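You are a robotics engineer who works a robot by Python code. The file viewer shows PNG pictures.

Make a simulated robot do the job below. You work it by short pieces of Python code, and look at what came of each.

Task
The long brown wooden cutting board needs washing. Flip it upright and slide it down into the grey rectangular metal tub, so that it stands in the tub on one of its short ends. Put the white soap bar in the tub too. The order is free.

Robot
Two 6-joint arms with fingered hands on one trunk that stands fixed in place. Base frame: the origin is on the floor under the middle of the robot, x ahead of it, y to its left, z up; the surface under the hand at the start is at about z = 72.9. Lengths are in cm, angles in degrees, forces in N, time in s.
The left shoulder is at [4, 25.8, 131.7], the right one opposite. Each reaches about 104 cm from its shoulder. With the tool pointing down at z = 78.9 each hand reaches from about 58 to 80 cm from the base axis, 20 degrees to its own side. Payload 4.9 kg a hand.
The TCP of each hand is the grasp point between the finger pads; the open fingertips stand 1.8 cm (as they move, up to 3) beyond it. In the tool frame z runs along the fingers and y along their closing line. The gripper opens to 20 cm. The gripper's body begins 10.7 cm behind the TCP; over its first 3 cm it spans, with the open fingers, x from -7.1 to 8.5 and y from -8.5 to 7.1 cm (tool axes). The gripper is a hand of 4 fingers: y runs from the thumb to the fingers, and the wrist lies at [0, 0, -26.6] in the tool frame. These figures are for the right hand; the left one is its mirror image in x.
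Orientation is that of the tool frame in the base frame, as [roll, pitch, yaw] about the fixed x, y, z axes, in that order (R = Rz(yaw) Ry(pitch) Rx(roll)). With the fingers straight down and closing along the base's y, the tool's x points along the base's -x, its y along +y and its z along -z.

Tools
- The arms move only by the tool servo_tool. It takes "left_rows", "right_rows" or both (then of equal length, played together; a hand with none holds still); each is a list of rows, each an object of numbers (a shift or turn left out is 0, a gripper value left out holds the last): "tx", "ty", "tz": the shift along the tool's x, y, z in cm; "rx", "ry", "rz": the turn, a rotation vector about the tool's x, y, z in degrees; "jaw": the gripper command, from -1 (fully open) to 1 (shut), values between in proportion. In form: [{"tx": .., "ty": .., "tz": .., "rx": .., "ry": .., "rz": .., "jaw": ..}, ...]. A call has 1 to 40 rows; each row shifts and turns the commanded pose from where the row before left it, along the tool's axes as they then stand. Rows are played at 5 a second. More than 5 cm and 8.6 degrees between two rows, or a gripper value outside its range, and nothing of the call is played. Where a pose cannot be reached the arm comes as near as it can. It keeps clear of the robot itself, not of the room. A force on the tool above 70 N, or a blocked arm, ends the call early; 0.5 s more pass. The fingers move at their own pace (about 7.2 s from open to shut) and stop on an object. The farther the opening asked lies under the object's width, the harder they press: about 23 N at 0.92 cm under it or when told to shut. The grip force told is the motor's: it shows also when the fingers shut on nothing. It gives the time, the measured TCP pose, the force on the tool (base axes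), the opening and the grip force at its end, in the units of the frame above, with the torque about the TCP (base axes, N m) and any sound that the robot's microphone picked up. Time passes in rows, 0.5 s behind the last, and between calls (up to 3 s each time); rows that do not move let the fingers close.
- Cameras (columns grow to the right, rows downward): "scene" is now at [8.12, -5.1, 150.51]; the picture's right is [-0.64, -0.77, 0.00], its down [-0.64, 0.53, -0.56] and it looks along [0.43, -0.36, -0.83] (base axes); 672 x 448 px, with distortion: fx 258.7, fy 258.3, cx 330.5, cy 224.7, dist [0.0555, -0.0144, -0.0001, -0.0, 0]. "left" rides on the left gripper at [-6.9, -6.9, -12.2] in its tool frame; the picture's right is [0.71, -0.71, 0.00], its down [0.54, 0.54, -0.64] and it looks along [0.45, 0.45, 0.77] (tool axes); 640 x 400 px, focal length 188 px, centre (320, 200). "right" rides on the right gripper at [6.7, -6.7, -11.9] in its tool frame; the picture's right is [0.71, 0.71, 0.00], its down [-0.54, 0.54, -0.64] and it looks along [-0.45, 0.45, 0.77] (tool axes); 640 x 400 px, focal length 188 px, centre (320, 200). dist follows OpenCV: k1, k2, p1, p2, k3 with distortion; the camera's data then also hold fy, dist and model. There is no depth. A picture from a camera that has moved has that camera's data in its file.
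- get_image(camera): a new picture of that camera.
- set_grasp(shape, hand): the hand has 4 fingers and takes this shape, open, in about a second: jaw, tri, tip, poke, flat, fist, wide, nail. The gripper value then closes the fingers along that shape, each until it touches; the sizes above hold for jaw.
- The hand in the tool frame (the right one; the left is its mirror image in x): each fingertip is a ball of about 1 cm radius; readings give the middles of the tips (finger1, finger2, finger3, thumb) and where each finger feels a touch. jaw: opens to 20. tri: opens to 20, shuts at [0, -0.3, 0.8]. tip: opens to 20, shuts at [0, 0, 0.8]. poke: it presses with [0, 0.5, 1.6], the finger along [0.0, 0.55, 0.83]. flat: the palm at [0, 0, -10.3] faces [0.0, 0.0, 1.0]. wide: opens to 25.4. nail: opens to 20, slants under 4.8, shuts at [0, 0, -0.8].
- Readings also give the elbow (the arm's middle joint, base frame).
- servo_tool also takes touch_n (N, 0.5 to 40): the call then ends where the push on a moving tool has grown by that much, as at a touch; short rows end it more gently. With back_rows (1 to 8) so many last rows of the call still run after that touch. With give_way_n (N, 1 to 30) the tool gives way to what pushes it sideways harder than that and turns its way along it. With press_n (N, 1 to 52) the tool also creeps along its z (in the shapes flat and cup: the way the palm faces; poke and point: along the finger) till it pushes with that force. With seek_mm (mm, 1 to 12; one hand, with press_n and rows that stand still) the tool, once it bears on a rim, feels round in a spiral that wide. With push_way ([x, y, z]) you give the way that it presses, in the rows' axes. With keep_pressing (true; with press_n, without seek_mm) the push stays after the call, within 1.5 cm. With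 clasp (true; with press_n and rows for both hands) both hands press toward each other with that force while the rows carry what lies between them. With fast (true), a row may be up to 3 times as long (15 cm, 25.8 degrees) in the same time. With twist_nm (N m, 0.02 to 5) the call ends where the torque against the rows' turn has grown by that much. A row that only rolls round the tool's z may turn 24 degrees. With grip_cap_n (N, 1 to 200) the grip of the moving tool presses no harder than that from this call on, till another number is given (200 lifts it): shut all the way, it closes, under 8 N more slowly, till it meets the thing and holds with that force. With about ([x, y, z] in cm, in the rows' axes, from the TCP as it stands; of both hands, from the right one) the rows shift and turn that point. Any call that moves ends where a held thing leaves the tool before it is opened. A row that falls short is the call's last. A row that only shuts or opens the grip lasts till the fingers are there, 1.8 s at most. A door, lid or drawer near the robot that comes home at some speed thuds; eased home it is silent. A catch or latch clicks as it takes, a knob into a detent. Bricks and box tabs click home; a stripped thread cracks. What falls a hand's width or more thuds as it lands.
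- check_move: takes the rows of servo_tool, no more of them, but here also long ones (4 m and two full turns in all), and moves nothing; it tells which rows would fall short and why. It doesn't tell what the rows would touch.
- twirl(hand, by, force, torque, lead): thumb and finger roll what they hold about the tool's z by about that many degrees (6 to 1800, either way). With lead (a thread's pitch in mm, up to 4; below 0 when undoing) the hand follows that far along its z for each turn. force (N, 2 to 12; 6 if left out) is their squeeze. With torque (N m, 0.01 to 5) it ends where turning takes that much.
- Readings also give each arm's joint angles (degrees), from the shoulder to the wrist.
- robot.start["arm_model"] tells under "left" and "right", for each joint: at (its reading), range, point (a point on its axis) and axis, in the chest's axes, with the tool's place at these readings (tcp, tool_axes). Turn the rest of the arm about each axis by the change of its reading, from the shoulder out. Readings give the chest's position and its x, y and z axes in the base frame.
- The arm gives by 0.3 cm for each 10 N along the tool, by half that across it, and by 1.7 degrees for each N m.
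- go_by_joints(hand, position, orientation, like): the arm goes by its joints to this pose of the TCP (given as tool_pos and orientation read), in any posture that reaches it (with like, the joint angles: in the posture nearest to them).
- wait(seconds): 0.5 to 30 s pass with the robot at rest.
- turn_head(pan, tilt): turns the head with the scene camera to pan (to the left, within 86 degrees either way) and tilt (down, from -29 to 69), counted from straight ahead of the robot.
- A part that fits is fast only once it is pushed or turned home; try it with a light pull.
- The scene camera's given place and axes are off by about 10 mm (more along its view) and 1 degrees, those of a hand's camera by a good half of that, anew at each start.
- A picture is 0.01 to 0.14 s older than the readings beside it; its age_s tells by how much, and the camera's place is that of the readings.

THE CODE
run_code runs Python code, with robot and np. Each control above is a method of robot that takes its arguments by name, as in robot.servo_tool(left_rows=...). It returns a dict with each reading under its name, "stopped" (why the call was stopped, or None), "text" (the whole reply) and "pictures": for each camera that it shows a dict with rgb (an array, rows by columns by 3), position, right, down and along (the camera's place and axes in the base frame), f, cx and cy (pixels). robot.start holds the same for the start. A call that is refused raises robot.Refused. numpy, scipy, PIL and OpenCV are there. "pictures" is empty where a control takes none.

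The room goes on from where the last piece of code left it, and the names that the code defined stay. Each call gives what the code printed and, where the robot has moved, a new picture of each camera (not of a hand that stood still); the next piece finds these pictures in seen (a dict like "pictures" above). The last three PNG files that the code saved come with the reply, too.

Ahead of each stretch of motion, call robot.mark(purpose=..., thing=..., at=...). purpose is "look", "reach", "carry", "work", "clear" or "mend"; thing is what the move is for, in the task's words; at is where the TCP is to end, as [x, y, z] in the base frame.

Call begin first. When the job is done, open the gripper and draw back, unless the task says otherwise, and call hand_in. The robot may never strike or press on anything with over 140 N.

Request:
begin()

```text
The code runs in /workdir/runs/start0.
time: 0.0
left_tool_pos: [44.33, 40.54, 117.25]
left_orientation: [-180.0, 0.0, -179.9]
left_wrist_force: [0.0, 0.5, 0.8]
left_torque: [-0.03, 0.0, -0.01]
left_finger_gap: 19.95
left_grasp_force: 0.0
left_shape: jaw
left_fingertips: [[-11.04, -0.02, 0.86], [-0.02, 10.97, 0.81], [11.07, -0.01, 0.82], [0.0, -10.99, 0.81]]
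left_joint angles: [-3.4, 134.7, 0.0, 119.2, -72.9, 78.9, -90.1]
left_elbow: [8.87, 52.26, 157.65]
right_tool_pos: [46.69, -53.15, 117.48]
right_orientation: [180.0, 0.1, 151.1]
right_wrist_force: [-0.1, -0.4, 0.4]
right_torque: [0.04, -0.03, 0.03]
right_finger_gap: 20.01
right_grasp_force: 0.0
right_shape: jaw
right_fingertips: [[10.89, 0.05, 0.75], [-0.03, 10.86, 0.78], [-10.86, -0.03, 0.87], [-0.04, -11.0, 0.74]]
right_joint angles: [-0.8, 115.1, 0.0, 104.9, -96.6, 99.8, 101.6]
right_elbow: [7.69, -59.42, 147.21]
chest position: [0.02, 0.0, 131.78]
chest axes: [[1.0, 0.0, 0.0], [0.0, 1.0, 0.0], [0.0, 0.0, 1.0]]
head pan, tilt: [-39.8, 55.8]
at 0 s; pictures: scene, right, left
```

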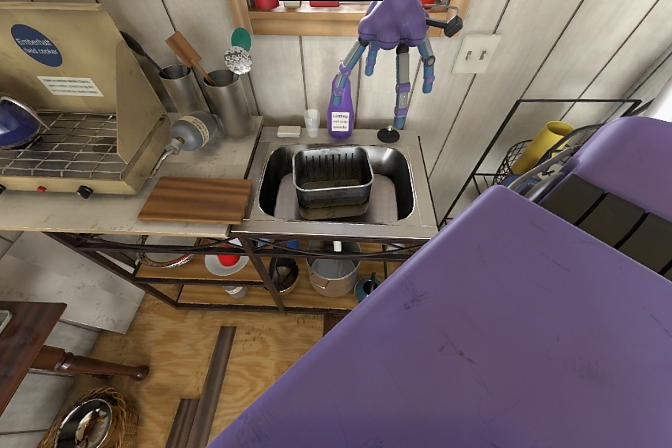

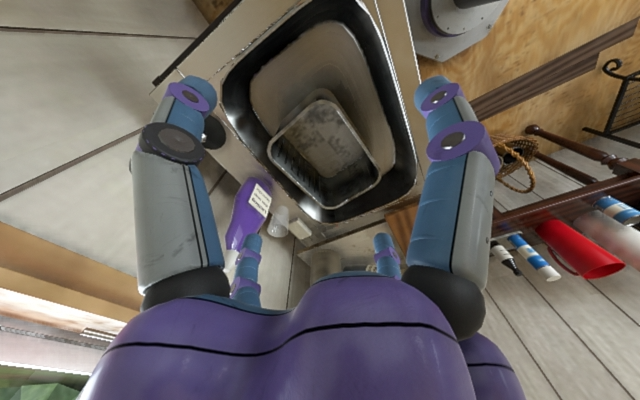

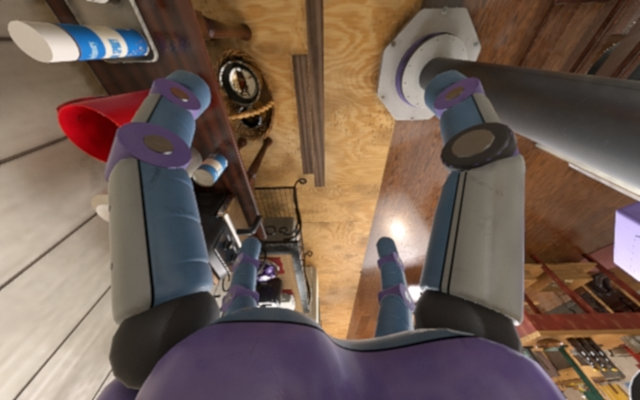

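```python
import cv2, pickle
from PIL import Image
P=robot.start['pictures']
for k in P:
    print(k,{a:b for a,b in P[k].items() if a!='rgb'})
print(robot.start.keys())
print(robot.start['arm_model'])
def crop(p,x0,y0,x1,y1,s,name,grid=None):
    im=p['rgb'] if isinstance(p,dict) else p
    c=cv2.resize(np.ascontiguousarray(im[y0:y1,x0:x1]),None,fx=s,fy=s,interpolation=cv2.INTER_CUBIC)
    if grid:
        for x in range((x0//grid+1)*grid,x1,grid):
            X=int((x-x0+0.5)*s); cv2.line(c,(X,0),(X,8),(255,255,0),1); cv2.putText(c,str(x),(X-12,20),0,0.4,(255,255,0),1)
        for y in range((y0//grid+1)*grid,y1,grid):
            Y=int((y-y0+0.5)*s); cv2.line(c,(0,Y),(8,Y),(255,255,0),1); cv2.putText(c,str(y),(10,Y+4),0,0.4,(255,255,0),1)
    Image.fromarray(c).save(name)
crop(P['scene'],120,100,300,250,6,'a.png',10)
crop(P['scene'],240,90,450,250,6,'b.png',10)
crop(P['right'],200,0,450,290,4,'c.png',20)
```

```text
scene {'position': array([  8.12,  -5.1 , 150.51]), 'right': array([-0.6402, -0.7682,  0.    ]), 'down': array([-0.6355,  0.5297, -0.5617]), 'along': array([ 0.4315, -0.3596, -0.8273]), 'f': 258.7, 'cx': 330.5, 'cy': 224.7, 'fy': 258.3, 'dist': array([ 0.0555, -0.0144, -0.0001, -0.    ,  0.    ]), 'model': 'radial', 'age_s': 0.045}
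right {'position': array([ 37.67, -55.9 , 129.28]), 'right': array([-0.2794,  0.9602, -0.0015]), 'down': array([0.7357, 0.215 , 0.6423]), 'along': array([ 0.617 ,  0.1784, -0.7664]), 'f': 187.7, 'cx': 320.0, 'cy': 200.0, 'age_s': 0.051}
left {'position': array([ 51.31,  33.66, 129.51]), 'right': array([-7.058e-01, -7.084e-01,  6.000e-04]), 'down': array([-0.543 ,  0.5415,  0.6417]), 'along': array([-0.4549,  0.4526, -0.767 ]), 'f': 187.7, 'cx': 320.0, 'cy': 200.0, 'age_s': 0.024}
dict_keys(['stopped', 'text', 'time', 'left_tool_pos', 'left_orientation', 'left_wrist_force', 'left_torque', 'left_finger_gap', 'left_grasp_force', 'left_shape', 'left_fingertips', 'left_joint angles', 'left_elbow', 'right_tool_pos', 'right_orientation', 'right_wrist_force', 'right_torque', 'right_finger_gap', 'right_grasp_force', 'right_shape', 'right_fingertips', 'right_joint angles', 'right_elbow', 'chest position', 'chest axes', 'head pan, tilt', 'pictures', 'arm_model'])
{'left': {'at': [-3.39, 134.7, 0.0, 119.23, -72.91, 78.89, -90.1], 'range': [[-66.0, 170.0], [-23.0, 147.0], [0.0, 0.0], [2.0, 144.0], [-164.0, 164.0], [-164.0, 164.0], [-172.0, 172.0]], 'point': [[4.0, 18.16, 0.0], [4.0, 25.81, 0.0], [4.47, 33.77, 7.86], [8.83, 52.34, 26.01], [21.37, 49.95, 22.9], [44.39, 40.56, 12.22], [44.39, 40.56, 6.72]], 'axis': [[0.0, -1.0, 0.0], [0.9982, 0.0, -0.0592], [0.0, 0.0, 0.0], [-0.0421, 0.7034, -0.7096], [-0.8508, 0.3471, 0.3945], [-0.0027, 0.866, 0.5], [-0.0001, 0.0002, 1.0]], 'slides': [False, False, False, False, False, False, False], 'tcp': [44.39, 40.55, -14.35], 'tool_axes': [[-1.0, -0.0012, -0.0001], [-0.0012, 1.0, -0.0002], [0.0001, -0.0002, -1.0]]}, 'right': {'at': [-0.81, 115.08, 0.0, 104.87, -96.58, 99.83, 101.59], 'range': [[-66.0, 170.0], [-23.0, 147.0], [0.0, 0.0], [2.0, 144.0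], [-164.0, 164.0], [-164.0, 164.0], [-172.0, 172.0]], 'point': [[4.0, -18.17, 0.0], [4.0, -25.81, 0.0], [4.07, -35.95, 4.74], [7.5, -59.61, 15.77], [20.64, -59.52, 15.54], [46.75, -53.23, 12.23], [46.74, -53.23, 6.73]], 'axis': [[0.0, -1.0, 0.0], [-0.9999, 0.0, 0.0141], [0.0, 0.0, 0.0], [0.0128, 0.4239, 0.9056], [0.9649, 0.2324, -0.1223], [0.2557, 0.8272, -0.5003], [-0.0002, -0.0001, -1.0]], 'slides': [False, False, False, False, False, False, False], 'tcp': [46.74, -53.24, -14.34], 'tool_axes': [[-0.8765, 0.4813, 0.0001], [0.4813, 0.8765, -0.0002], [-0.0002, -0.0001, -1.0]]}}
at 0 s; pictures: a.png, b.png, c.png
```

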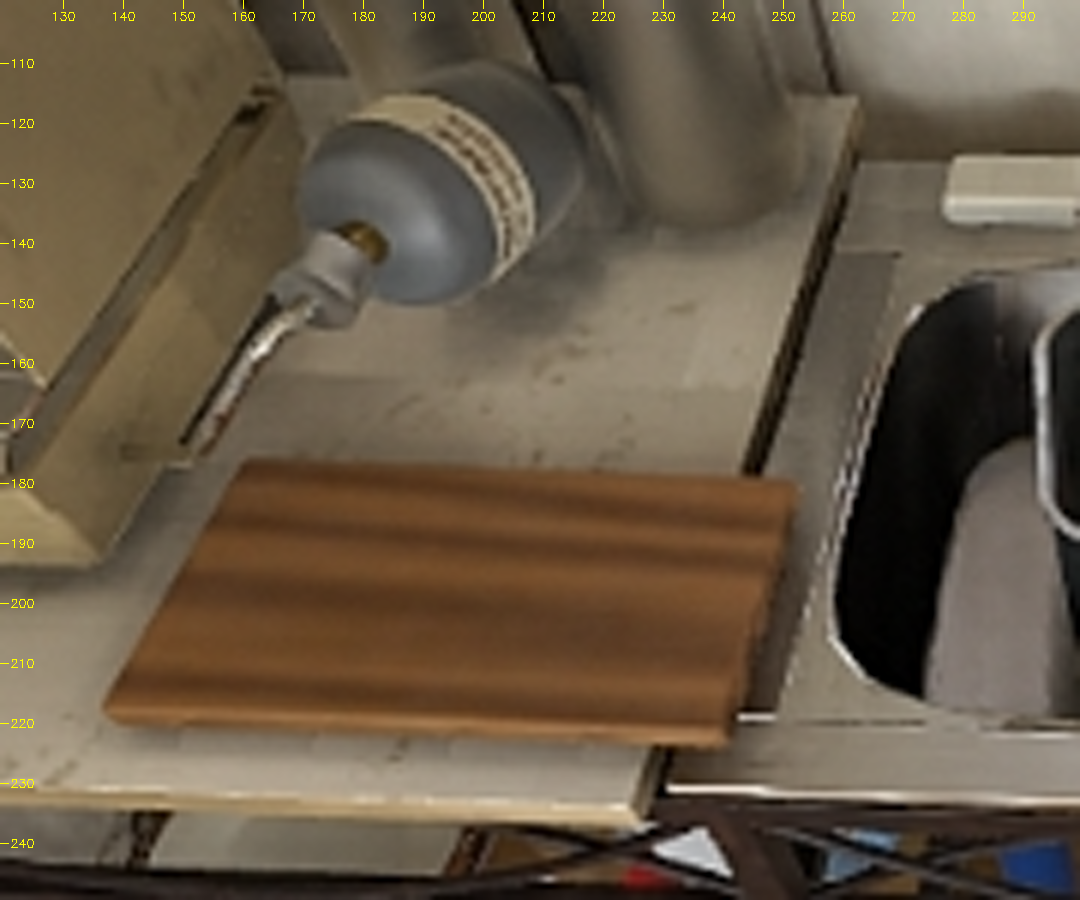

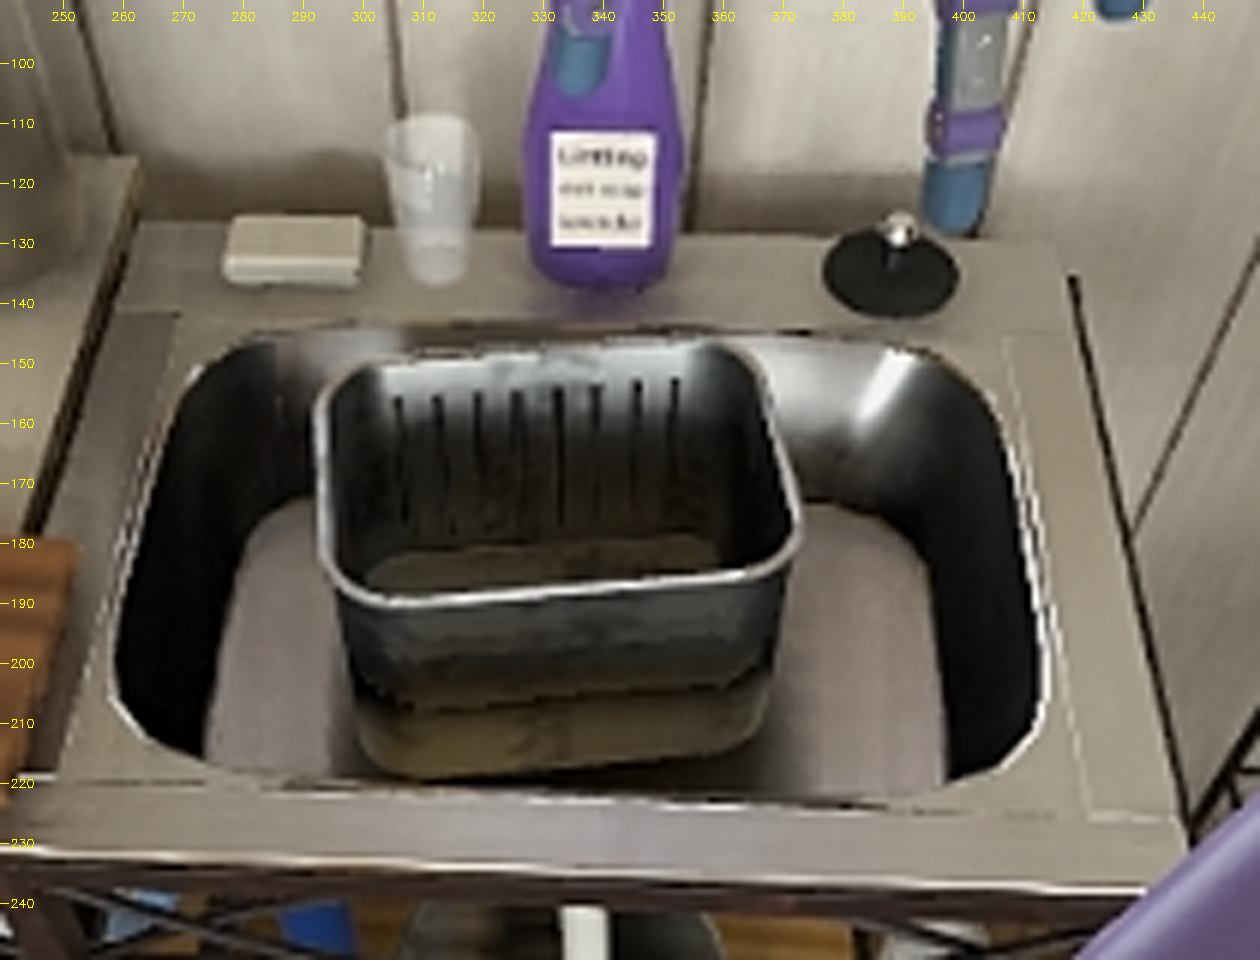

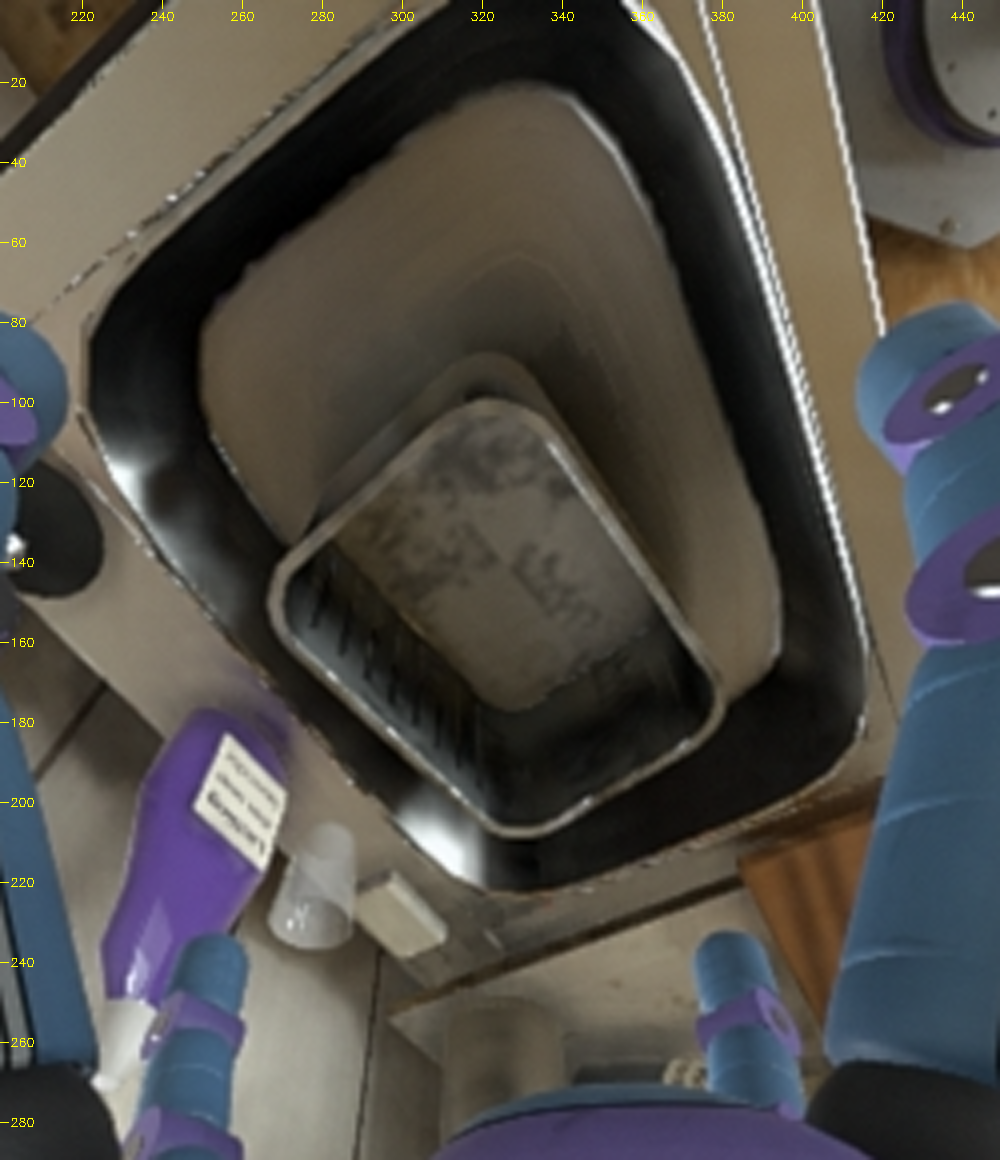

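```python
from scipy.spatial.transform import Rotation as Rot
np.set_printoptions(precision=2,suppress=True,linewidth=160)
def ray(p,u,v):
    if 'dist' in p:
        K=np.array([[p['f'],0,p['cx']],[0,p['fy'],p['cy']],[0,0,1.]])
        x,y=cv2.undistortPoints(np.array([[[u,v]]],float),K,np.array(p['dist'],float))[0,0]
    else:
        x,y=(u-p['cx'])/p['f'],(v-p['cy'])/p['f']
    d=np.array(p['along'])+x*np.array(p['right'])+y*np.array(p['down'])
    return np.array(p['position'],float),d/np.linalg.norm(d)
def atz(p,u,v,z):
    o,d=ray(p,u,v); return o+d*(z-o[2])/d[2]
def tri(*obs):
    A=np.zeros((3,3));b=np.zeros(3);rs=[]
    for p,u,v in obs:
        o,d=ray(p,u,v);M=np.eye(3)-np.outer(d,d);A+=M;b+=M@o;rs.append((o,M))
    X=np.linalg.solve(A,b)
    return X,[round(float(np.linalg.norm(M@(X-o))),2) for o,M in rs]
def proj(p,X):
    X=np.atleast_2d(X).astype(float)-np.array(p['position'])
    c=np.stack([X@p['right'],X@p['down'],X@p['along']],1)
    if 'dist' in p:
        K=np.array([[p['f'],0,p['cx']],[0,p['fy'],p['cy']],[0,0,1.]])
        return cv2.projectPoints(c,np.zeros(3),np.zeros(3),K,np.array(p['dist'],float))[0][:,0]
    return c[:,:2]/c[:,2:]*p['f']+[p['cx'],p['cy']]
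S0,R0,L0=P['scene'],P['right'],P['left']
print('board far right corner',tri((S0,252,179.5),(R0,384,215)))
print('counter far corner',tri((S0,262,115.5),(R0,296.5,254)))
print('soap top far-left',tri((S0,278.5,125.5),(R0,301,238.5)))
print('soap top near-left',tri((S0,276.5,132),(R0,310,232)))
print('soap top near-right',tri((S0,299.5,132),(R0,297,218.5)))
print('soap top far-right',tri((S0,300,125.5),(R0,288,225)))
print('plug knob',tri((S0,389,127),(R0,202.5,135.5)))
print('tub near-left',tri((S0,297.5,187),(R0,379,177)))
print('tub near-right',tri((S0,369.5,182),(R0,322,99)))
print('tub far-right',tri((S0,363,148.5),(R0,268,148)))
print('tub far-left',tri((S0,296,152.5),(R0,329,207.5)))
print('cup top', tri((S0,311.5,112.5),(R0,277,228)))
```

```text
board far right corner (array([ 72.63, -24.45,  86.33]), [0.09, 0.09])
counter far corner (array([103.01, -46.82,  85.35]), [0.05, 0.05])
soap top far-left (array([ 91.2 , -47.48,  86.73]), [0.08, 0.08])
soap top near-left (array([ 88.53, -44.93,  85.91]), [0.56, 0.56])
soap top near-right (array([ 81.4 , -50.93,  87.36]), [0.4, 0.4])
soap top far-right (array([ 84.4 , -53.24,  87.78]), [0.15, 0.15])
plug knob (array([ 58.37, -74.91,  91.51]), [0.05, 0.05])
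tub near-left (array([ 59.17, -33.64,  87.75]), [0.06, 0.06])
tub near-right (array([ 45.79, -53.19,  87.67]), [0.04, 0.04])
tub far-right (array([ 58.69, -62.31,  88.48]), [0.17, 0.17])
tub far-left (array([ 72.92, -42.91,  87.89]), [0.09, 0.09])
cup top (array([ 80.28, -56.38,  93.71]), [0.42, 0.42])
at 0 s; pictures: none, as the robot has not moved
```

```python
for z in (85,87,89):
    c=[atz(S0,*q,z) for q in [(160,176),(252,179.5),(240,221.5),(137,217)]]
    print(z,np.array(c),[np.linalg.norm(c[i]-c[(i+1)%4]).round(2) for i in range(4)])
a,b=atz(S0,121,231,86),atz(S0,226,233,86); print(a,b,np.degrees(np.arctan2(*(a-b)[1::-1])))
a,b=atz(S0,231,231,84),atz(S0,429,238,84); print(a,b,np.degrees(np.arctan2(*(a-b)[1::-1])))
a,b=atz(S0,262,115.5,86),atz(S0,226,233,86); print(a,b,np.degrees(np.arctan2(*(a-b)[1::-1])))
def top(p,z,x0,x1,y0,y1,s,name):
    xs=np.arange(x1,x0,-1/s); ys=np.arange(y1,y0,-1/s)
    X,Y=np.meshgrid(xs,ys,indexing='ij')
    uv=proj(p,np.stack([X.ravel(),Y.ravel(),np.full(X.size,z)],1)).reshape(*X.shape,2).astype(np.float32)
    im=cv2.remap(p['rgb'],uv[...,0],uv[...,1],cv2.INTER_CUBIC)
    for x in range(int(x0//10+1)*10,x1,10):
        r=int((x1-x)*s); cv2.line(im,(0,r),(im.shape[1],r),(255,255,0),1); cv2.putText(im,str(x),(2,r-2),0,0.45,(255,255,0),1)
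    for y in range(int(y0//10+1)*10,y1,10):
        r=int((y1-y)*s); cv2.line(im,(r,0),(r,im.shape[0]),(255,255,0),1); cv2.putText(im,str(y),(r+2,12),0,0.45,(255,255,0),1)
    Image.fromarray(im).save(name)
top(S0,86,20,120,-90,30,9,'a.png')
top(R0,86,20,120,-90,30,9,'b.png')
crop(S0,0,0,672,448,2,'c.png',50)
```

```text
85 [[ 95.16  -1.65  85.  ]
 [ 74.11 -24.86  85.  ]
 [ 60.97 -13.01  85.  ]
 [ 82.18   9.87  85.  ]] [np.float64(31.33), np.float64(17.69), np.float64(31.21), np.float64(17.35)]
87 [[ 92.5   -1.76  87.  ]
 [ 72.09 -24.26  87.  ]
 [ 59.35 -12.77  87.  ]
 [ 79.92   9.41  87.  ]] [np.float64(30.37), np.float64(17.15), np.float64(30.25), np.float64(16.82)]
89 [[ 89.84  -1.86  89.  ]
 [ 70.08 -23.65  89.  ]
 [ 57.74 -12.53  89.  ]
 [ 77.66   8.96  89.  ]] [np.float64(29.42), np.float64(16.61), np.float64(29.3), np.float64(16.29)]
[78.74 14.67 86.  ] [59.08 -7.77 86.  ] 48.77912515018885
[60.36 -9.34 84.  ] [ 20.33 -53.49  84.  ] 47.803314535623244
[102.16 -46.44  86.  ] [59.08 -7.77 86.  ] -41.90578389671586
at 0 s; pictures: a.png, b.png, c.png
```

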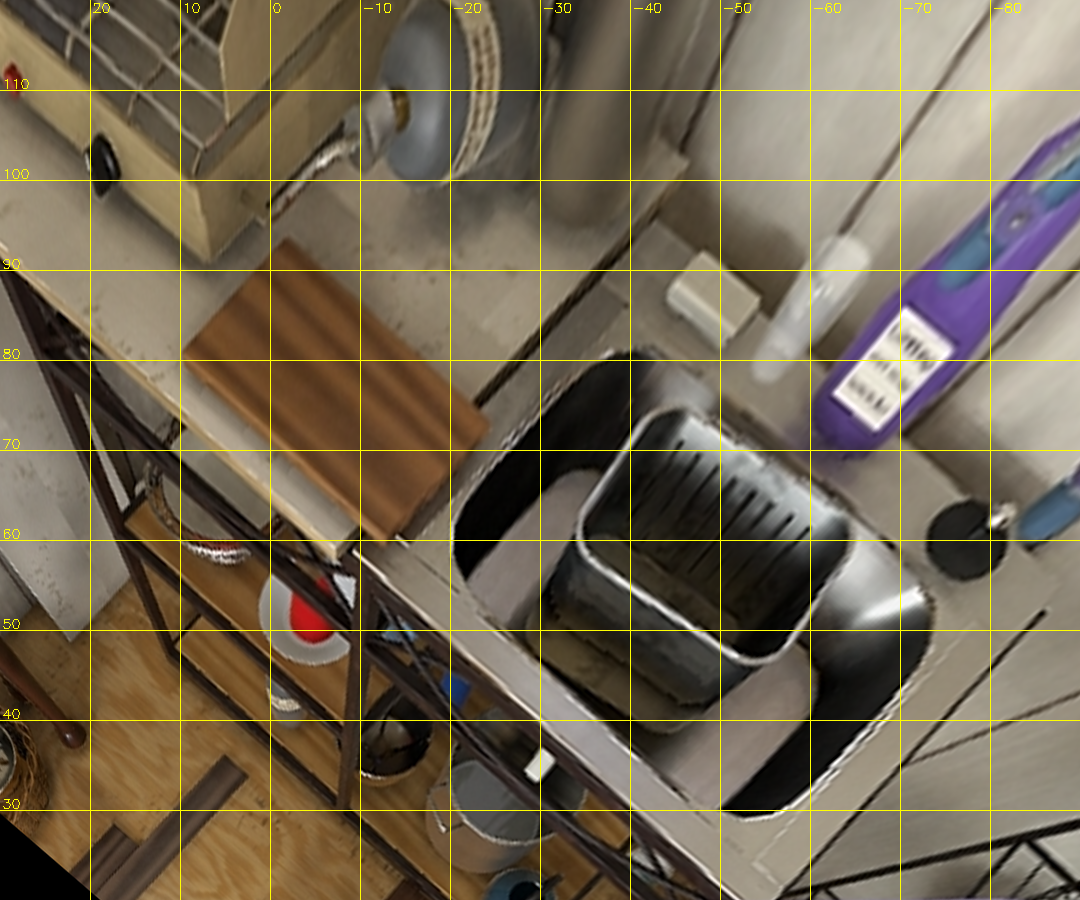

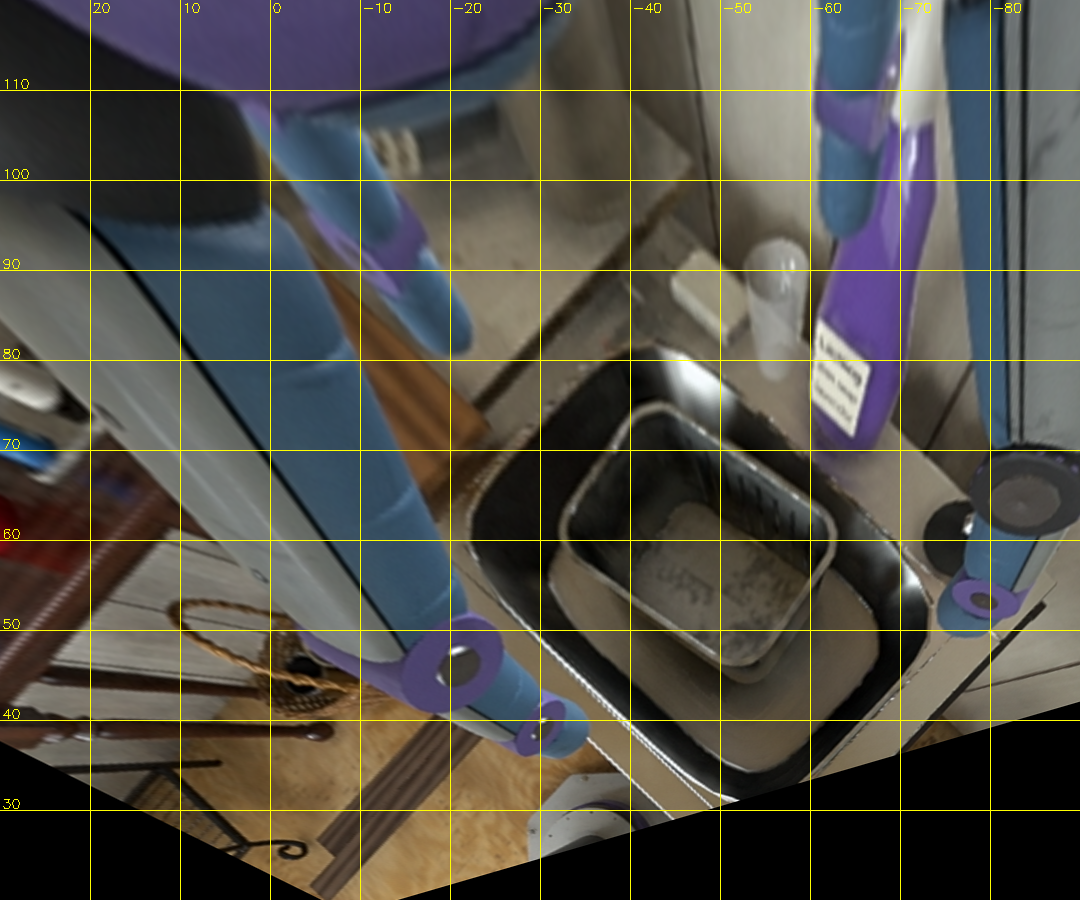

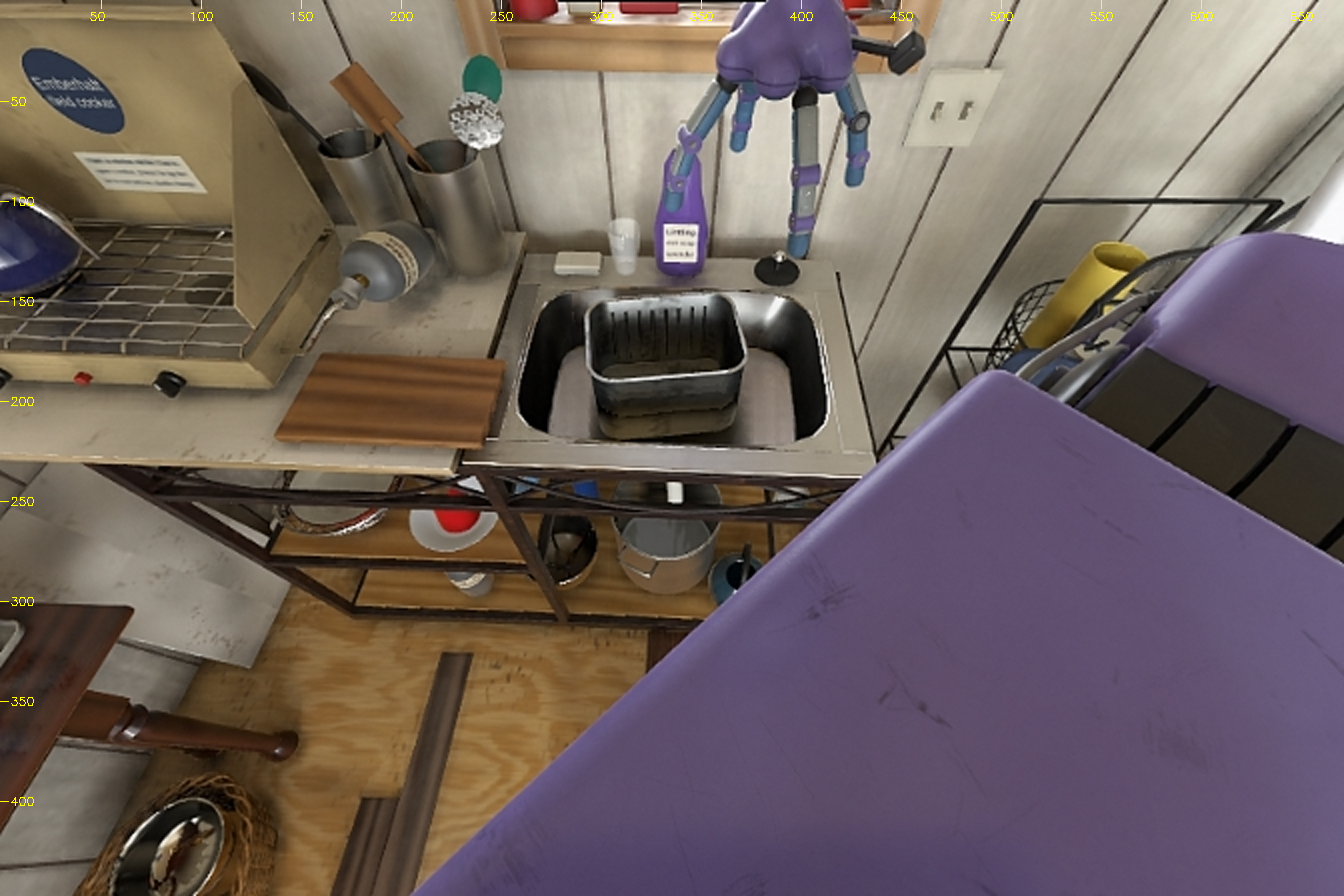

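```python
def avg(cam,n=6):
    ps=[robot.get_image(camera=cam) for _ in range(n)]
    p=dict(ps[-1]['pictures'][cam]); p['rgb']=np.clip(np.mean([q['pictures'][cam]['rgb'].astype(float) for q in ps],0)+.5,0,255).astype(np.uint8)
    return p
r=robot.get_image(camera='scene'); print(r['text'])
S0=avg('scene'); R0=avg('right')
crop(S0,320,0,480,140,7,'a.png',10)
crop(S0,220,95,360,165,9,'b.png',10)
crop(S0,200,165,290,245,12,'c.png',10)
st=robot.start
def Rof(r,h='right'): return Rot.from_euler('xyz',r[h+'_orientation'],degrees=True).as_matrix()
tips=np.array(st['right_fingertips'])@Rof(st).T+st['right_tool_pos']
print(tips,proj(S0,tips),proj(R0,tips))
```

```text
taken
[[ 37.18 -47.84 116.71]
 [ 51.97 -43.66 116.7 ]
 [ 56.18 -58.43 116.63]
 [ 41.41 -62.8  116.74]] [[397.16 121.22]
 [337.18  98.61]
 [370.03  70.75]
 [426.82  87.82]] [[457.54  83.21]
 [390.73 246.09]
 [251.17 244.97]
 [185.61  80.81]]
at 0 s; pictures: a.png, b.png, c.png
```

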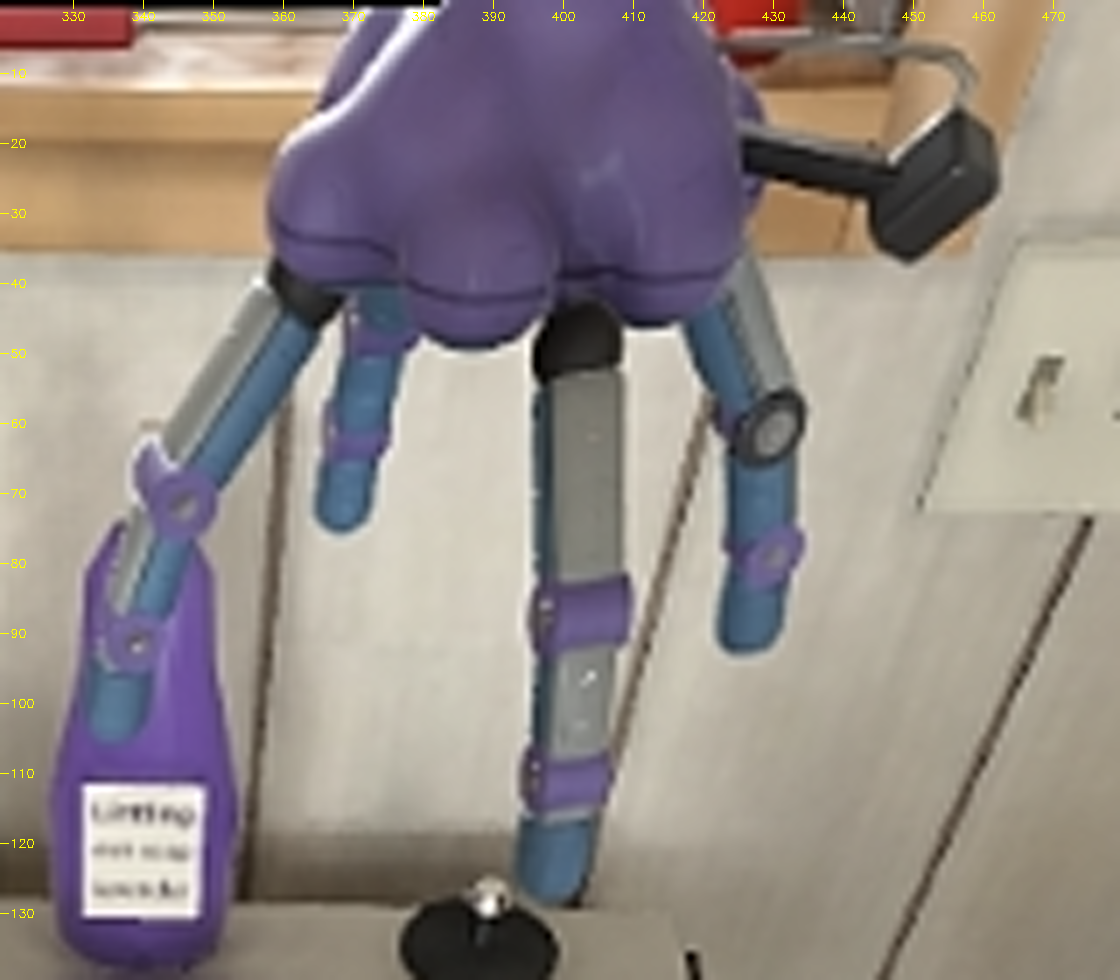

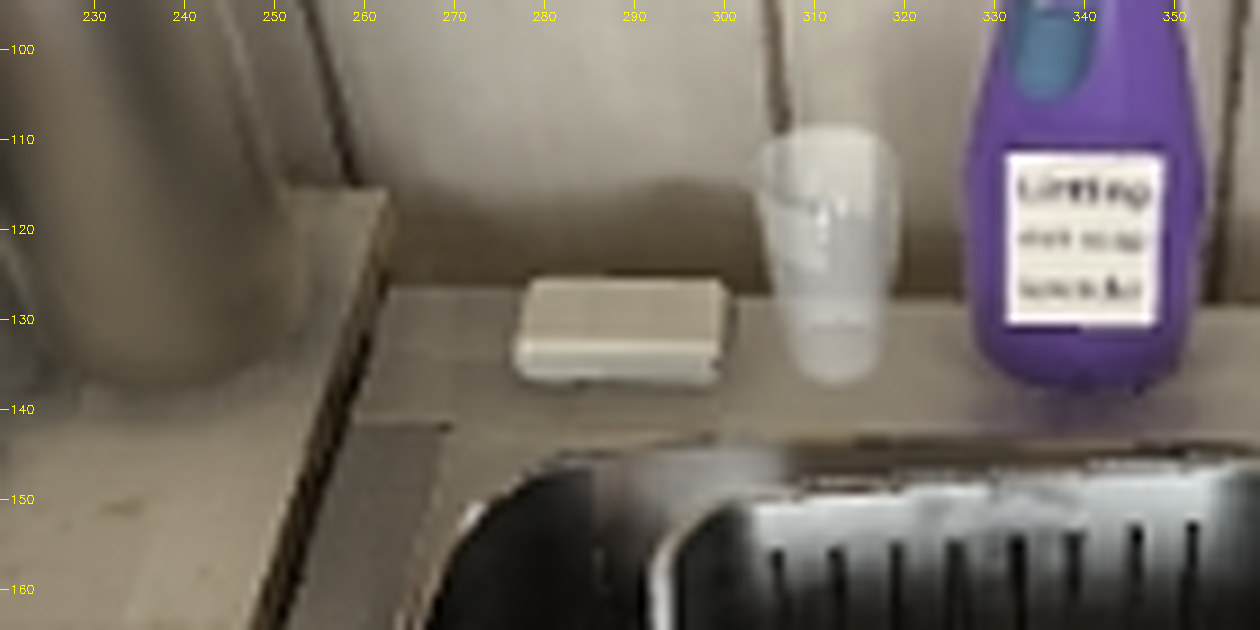

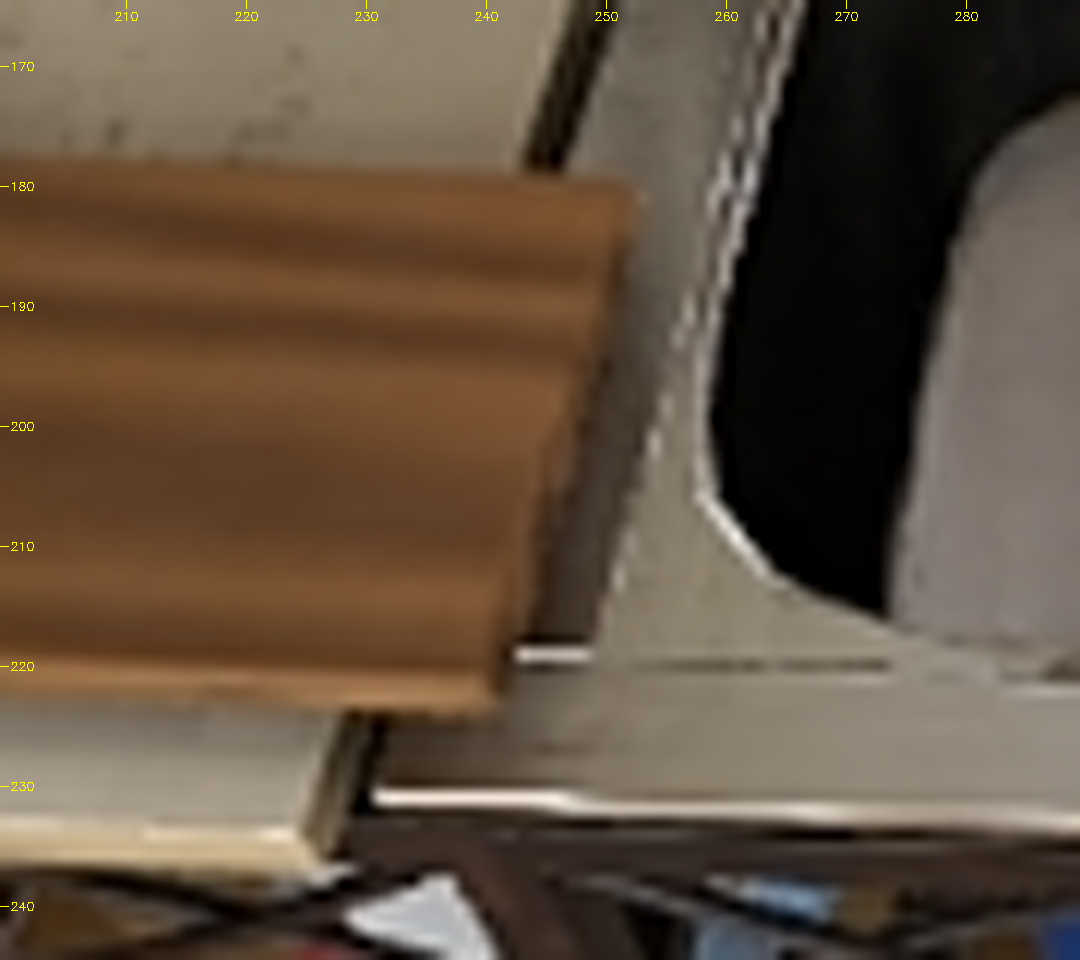

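```python
A=np.radians(48.0)
U=np.array([np.cos(A),np.sin(A),0]);W=np.array([np.sin(A),-np.cos(A),0]);Z=np.array([0,0,1.])
B=np.stack([W,U,Z],1)   # local (w,u,z) -> base
def loc(X): return np.asarray(X)@B
def bas(w,u=None,z=None): return (np.array([w,u,z],float) if u is not None else np.asarray(w,float))@B.T
def topl(p,z,w0,w1,u0,u1,s,name=None,g=5):
    ws=np.arange(w1,w0,-1/s); us=np.arange(u1,u0,-1/s)
    X,Y=np.meshgrid(ws,us,indexing='ij')
    uv=proj(p,bas(np.stack([X.ravel(),Y.ravel(),np.full(X.size,z)],1))).reshape(*X.shape,2).astype(np.float32)
    im=cv2.remap(p['rgb'],uv[...,0],uv[...,1],cv2.INTER_CUBIC)
    im=(255*(im/255.)**0.75).astype(np.uint8); ov=im.copy()
    for x in range(int(w0//g+1)*g,int(w1),g):
        r=int((w1-x)*s); cv2.line(ov,(0,r),(im.shape[1],r),(255,255,0),1)
    for y in range(int(u0//g+1)*g,int(u1),g):
        r=int((u1-y)*s); cv2.line(ov,(r,0),(r,im.shape[0]),(255,255,0),1)
    im=cv2.addWeighted(im,.7,ov,.3,0)
    for x in range(int(w0//g+1)*g,int(w1),g): cv2.putText(im,str(x),(2,int((w1-x)*s)-2),0,0.45,(255,255,0),1)
    for y in range(int(u0//g+1)*g,int(u1),g): cv2.putText(im,str(y),(int((u1-y)*s)+2,12),0,0.45,(255,255,0),1)
    if name: Image.fromarray(im).save(name)
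    return im
Image.fromarray(np.hstack([topl(S0,88,55,112,-15,35,15),topl(R0,88,55,112,-15,35,15)])).save('a.png')
Image.fromarray(np.hstack([topl(S0,73,55,95,-15,35,15),topl(R0,73,55,95,-15,35,15)])).save('b.png')
crop(R0,0,0,640,400,2,'c.png',50)
Rr=Rof(st);Tp=np.array(st['right_tool_pos'])
# finger 2 joints from the scene picture, on the plane x_tool=+1
for nm,q,xo in [('base',(363.5,40),0),('pip',(345.3,71.3),1.1),('dip',(339,91.5),1.0),('tip',(336.5,101.5),0)]:
    o,d=ray(S0,q[0]+0.7,q[1]-2.5); o=(o-Tp)@Rr; d=d@Rr; print(nm,o+d*(xo-o[0])/d[0])
for nm,q,xo in [('pip',(429.7,60.5),1.1),('dip',(430,78.5),1.0),('tip',(426.3,88.5),0)]:
    o,d=ray(S0,q[0]+0.5,q[1]-.7); o=(o-Tp)@Rr; d=d@Rr; print('thumb',nm,o+d*(xo-o[0])/d[0])
n=np.array([1,1,0])/2**.5
for q in [(449,37),(462,25),(457,15),(444,28),(457,9),(426,21)]:
    o,d=ray(S0,q[0]+0.5,q[1]-.7); o=(o-Tp)@Rr; d=d@Rr; print('cam',o-d*(o@n)/(d@n))
```

```text
base [  0.     5.75 -10.79]
pip [ 1.1   9.38 -6.01]
dip [ 1.   10.57 -1.94]
tip [ 0.   10.86  0.85]
thumb pip [ 1.1  -9.03 -5.97]
thumb dip [  1.  -10.5  -2.1]
thumb tip [  0.   -10.97   0.71]
cam [  7.61  -7.61 -12.65]
cam [  8.63  -8.63 -14.63]
cam [  7.68  -7.68 -15.75]
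cam [  6.66  -6.66 -13.72]
cam [  7.45  -7.45 -16.49]
cam [  4.2   -4.2  -14.11]
at 0 s; pictures: a.png, b.png, c.png
```

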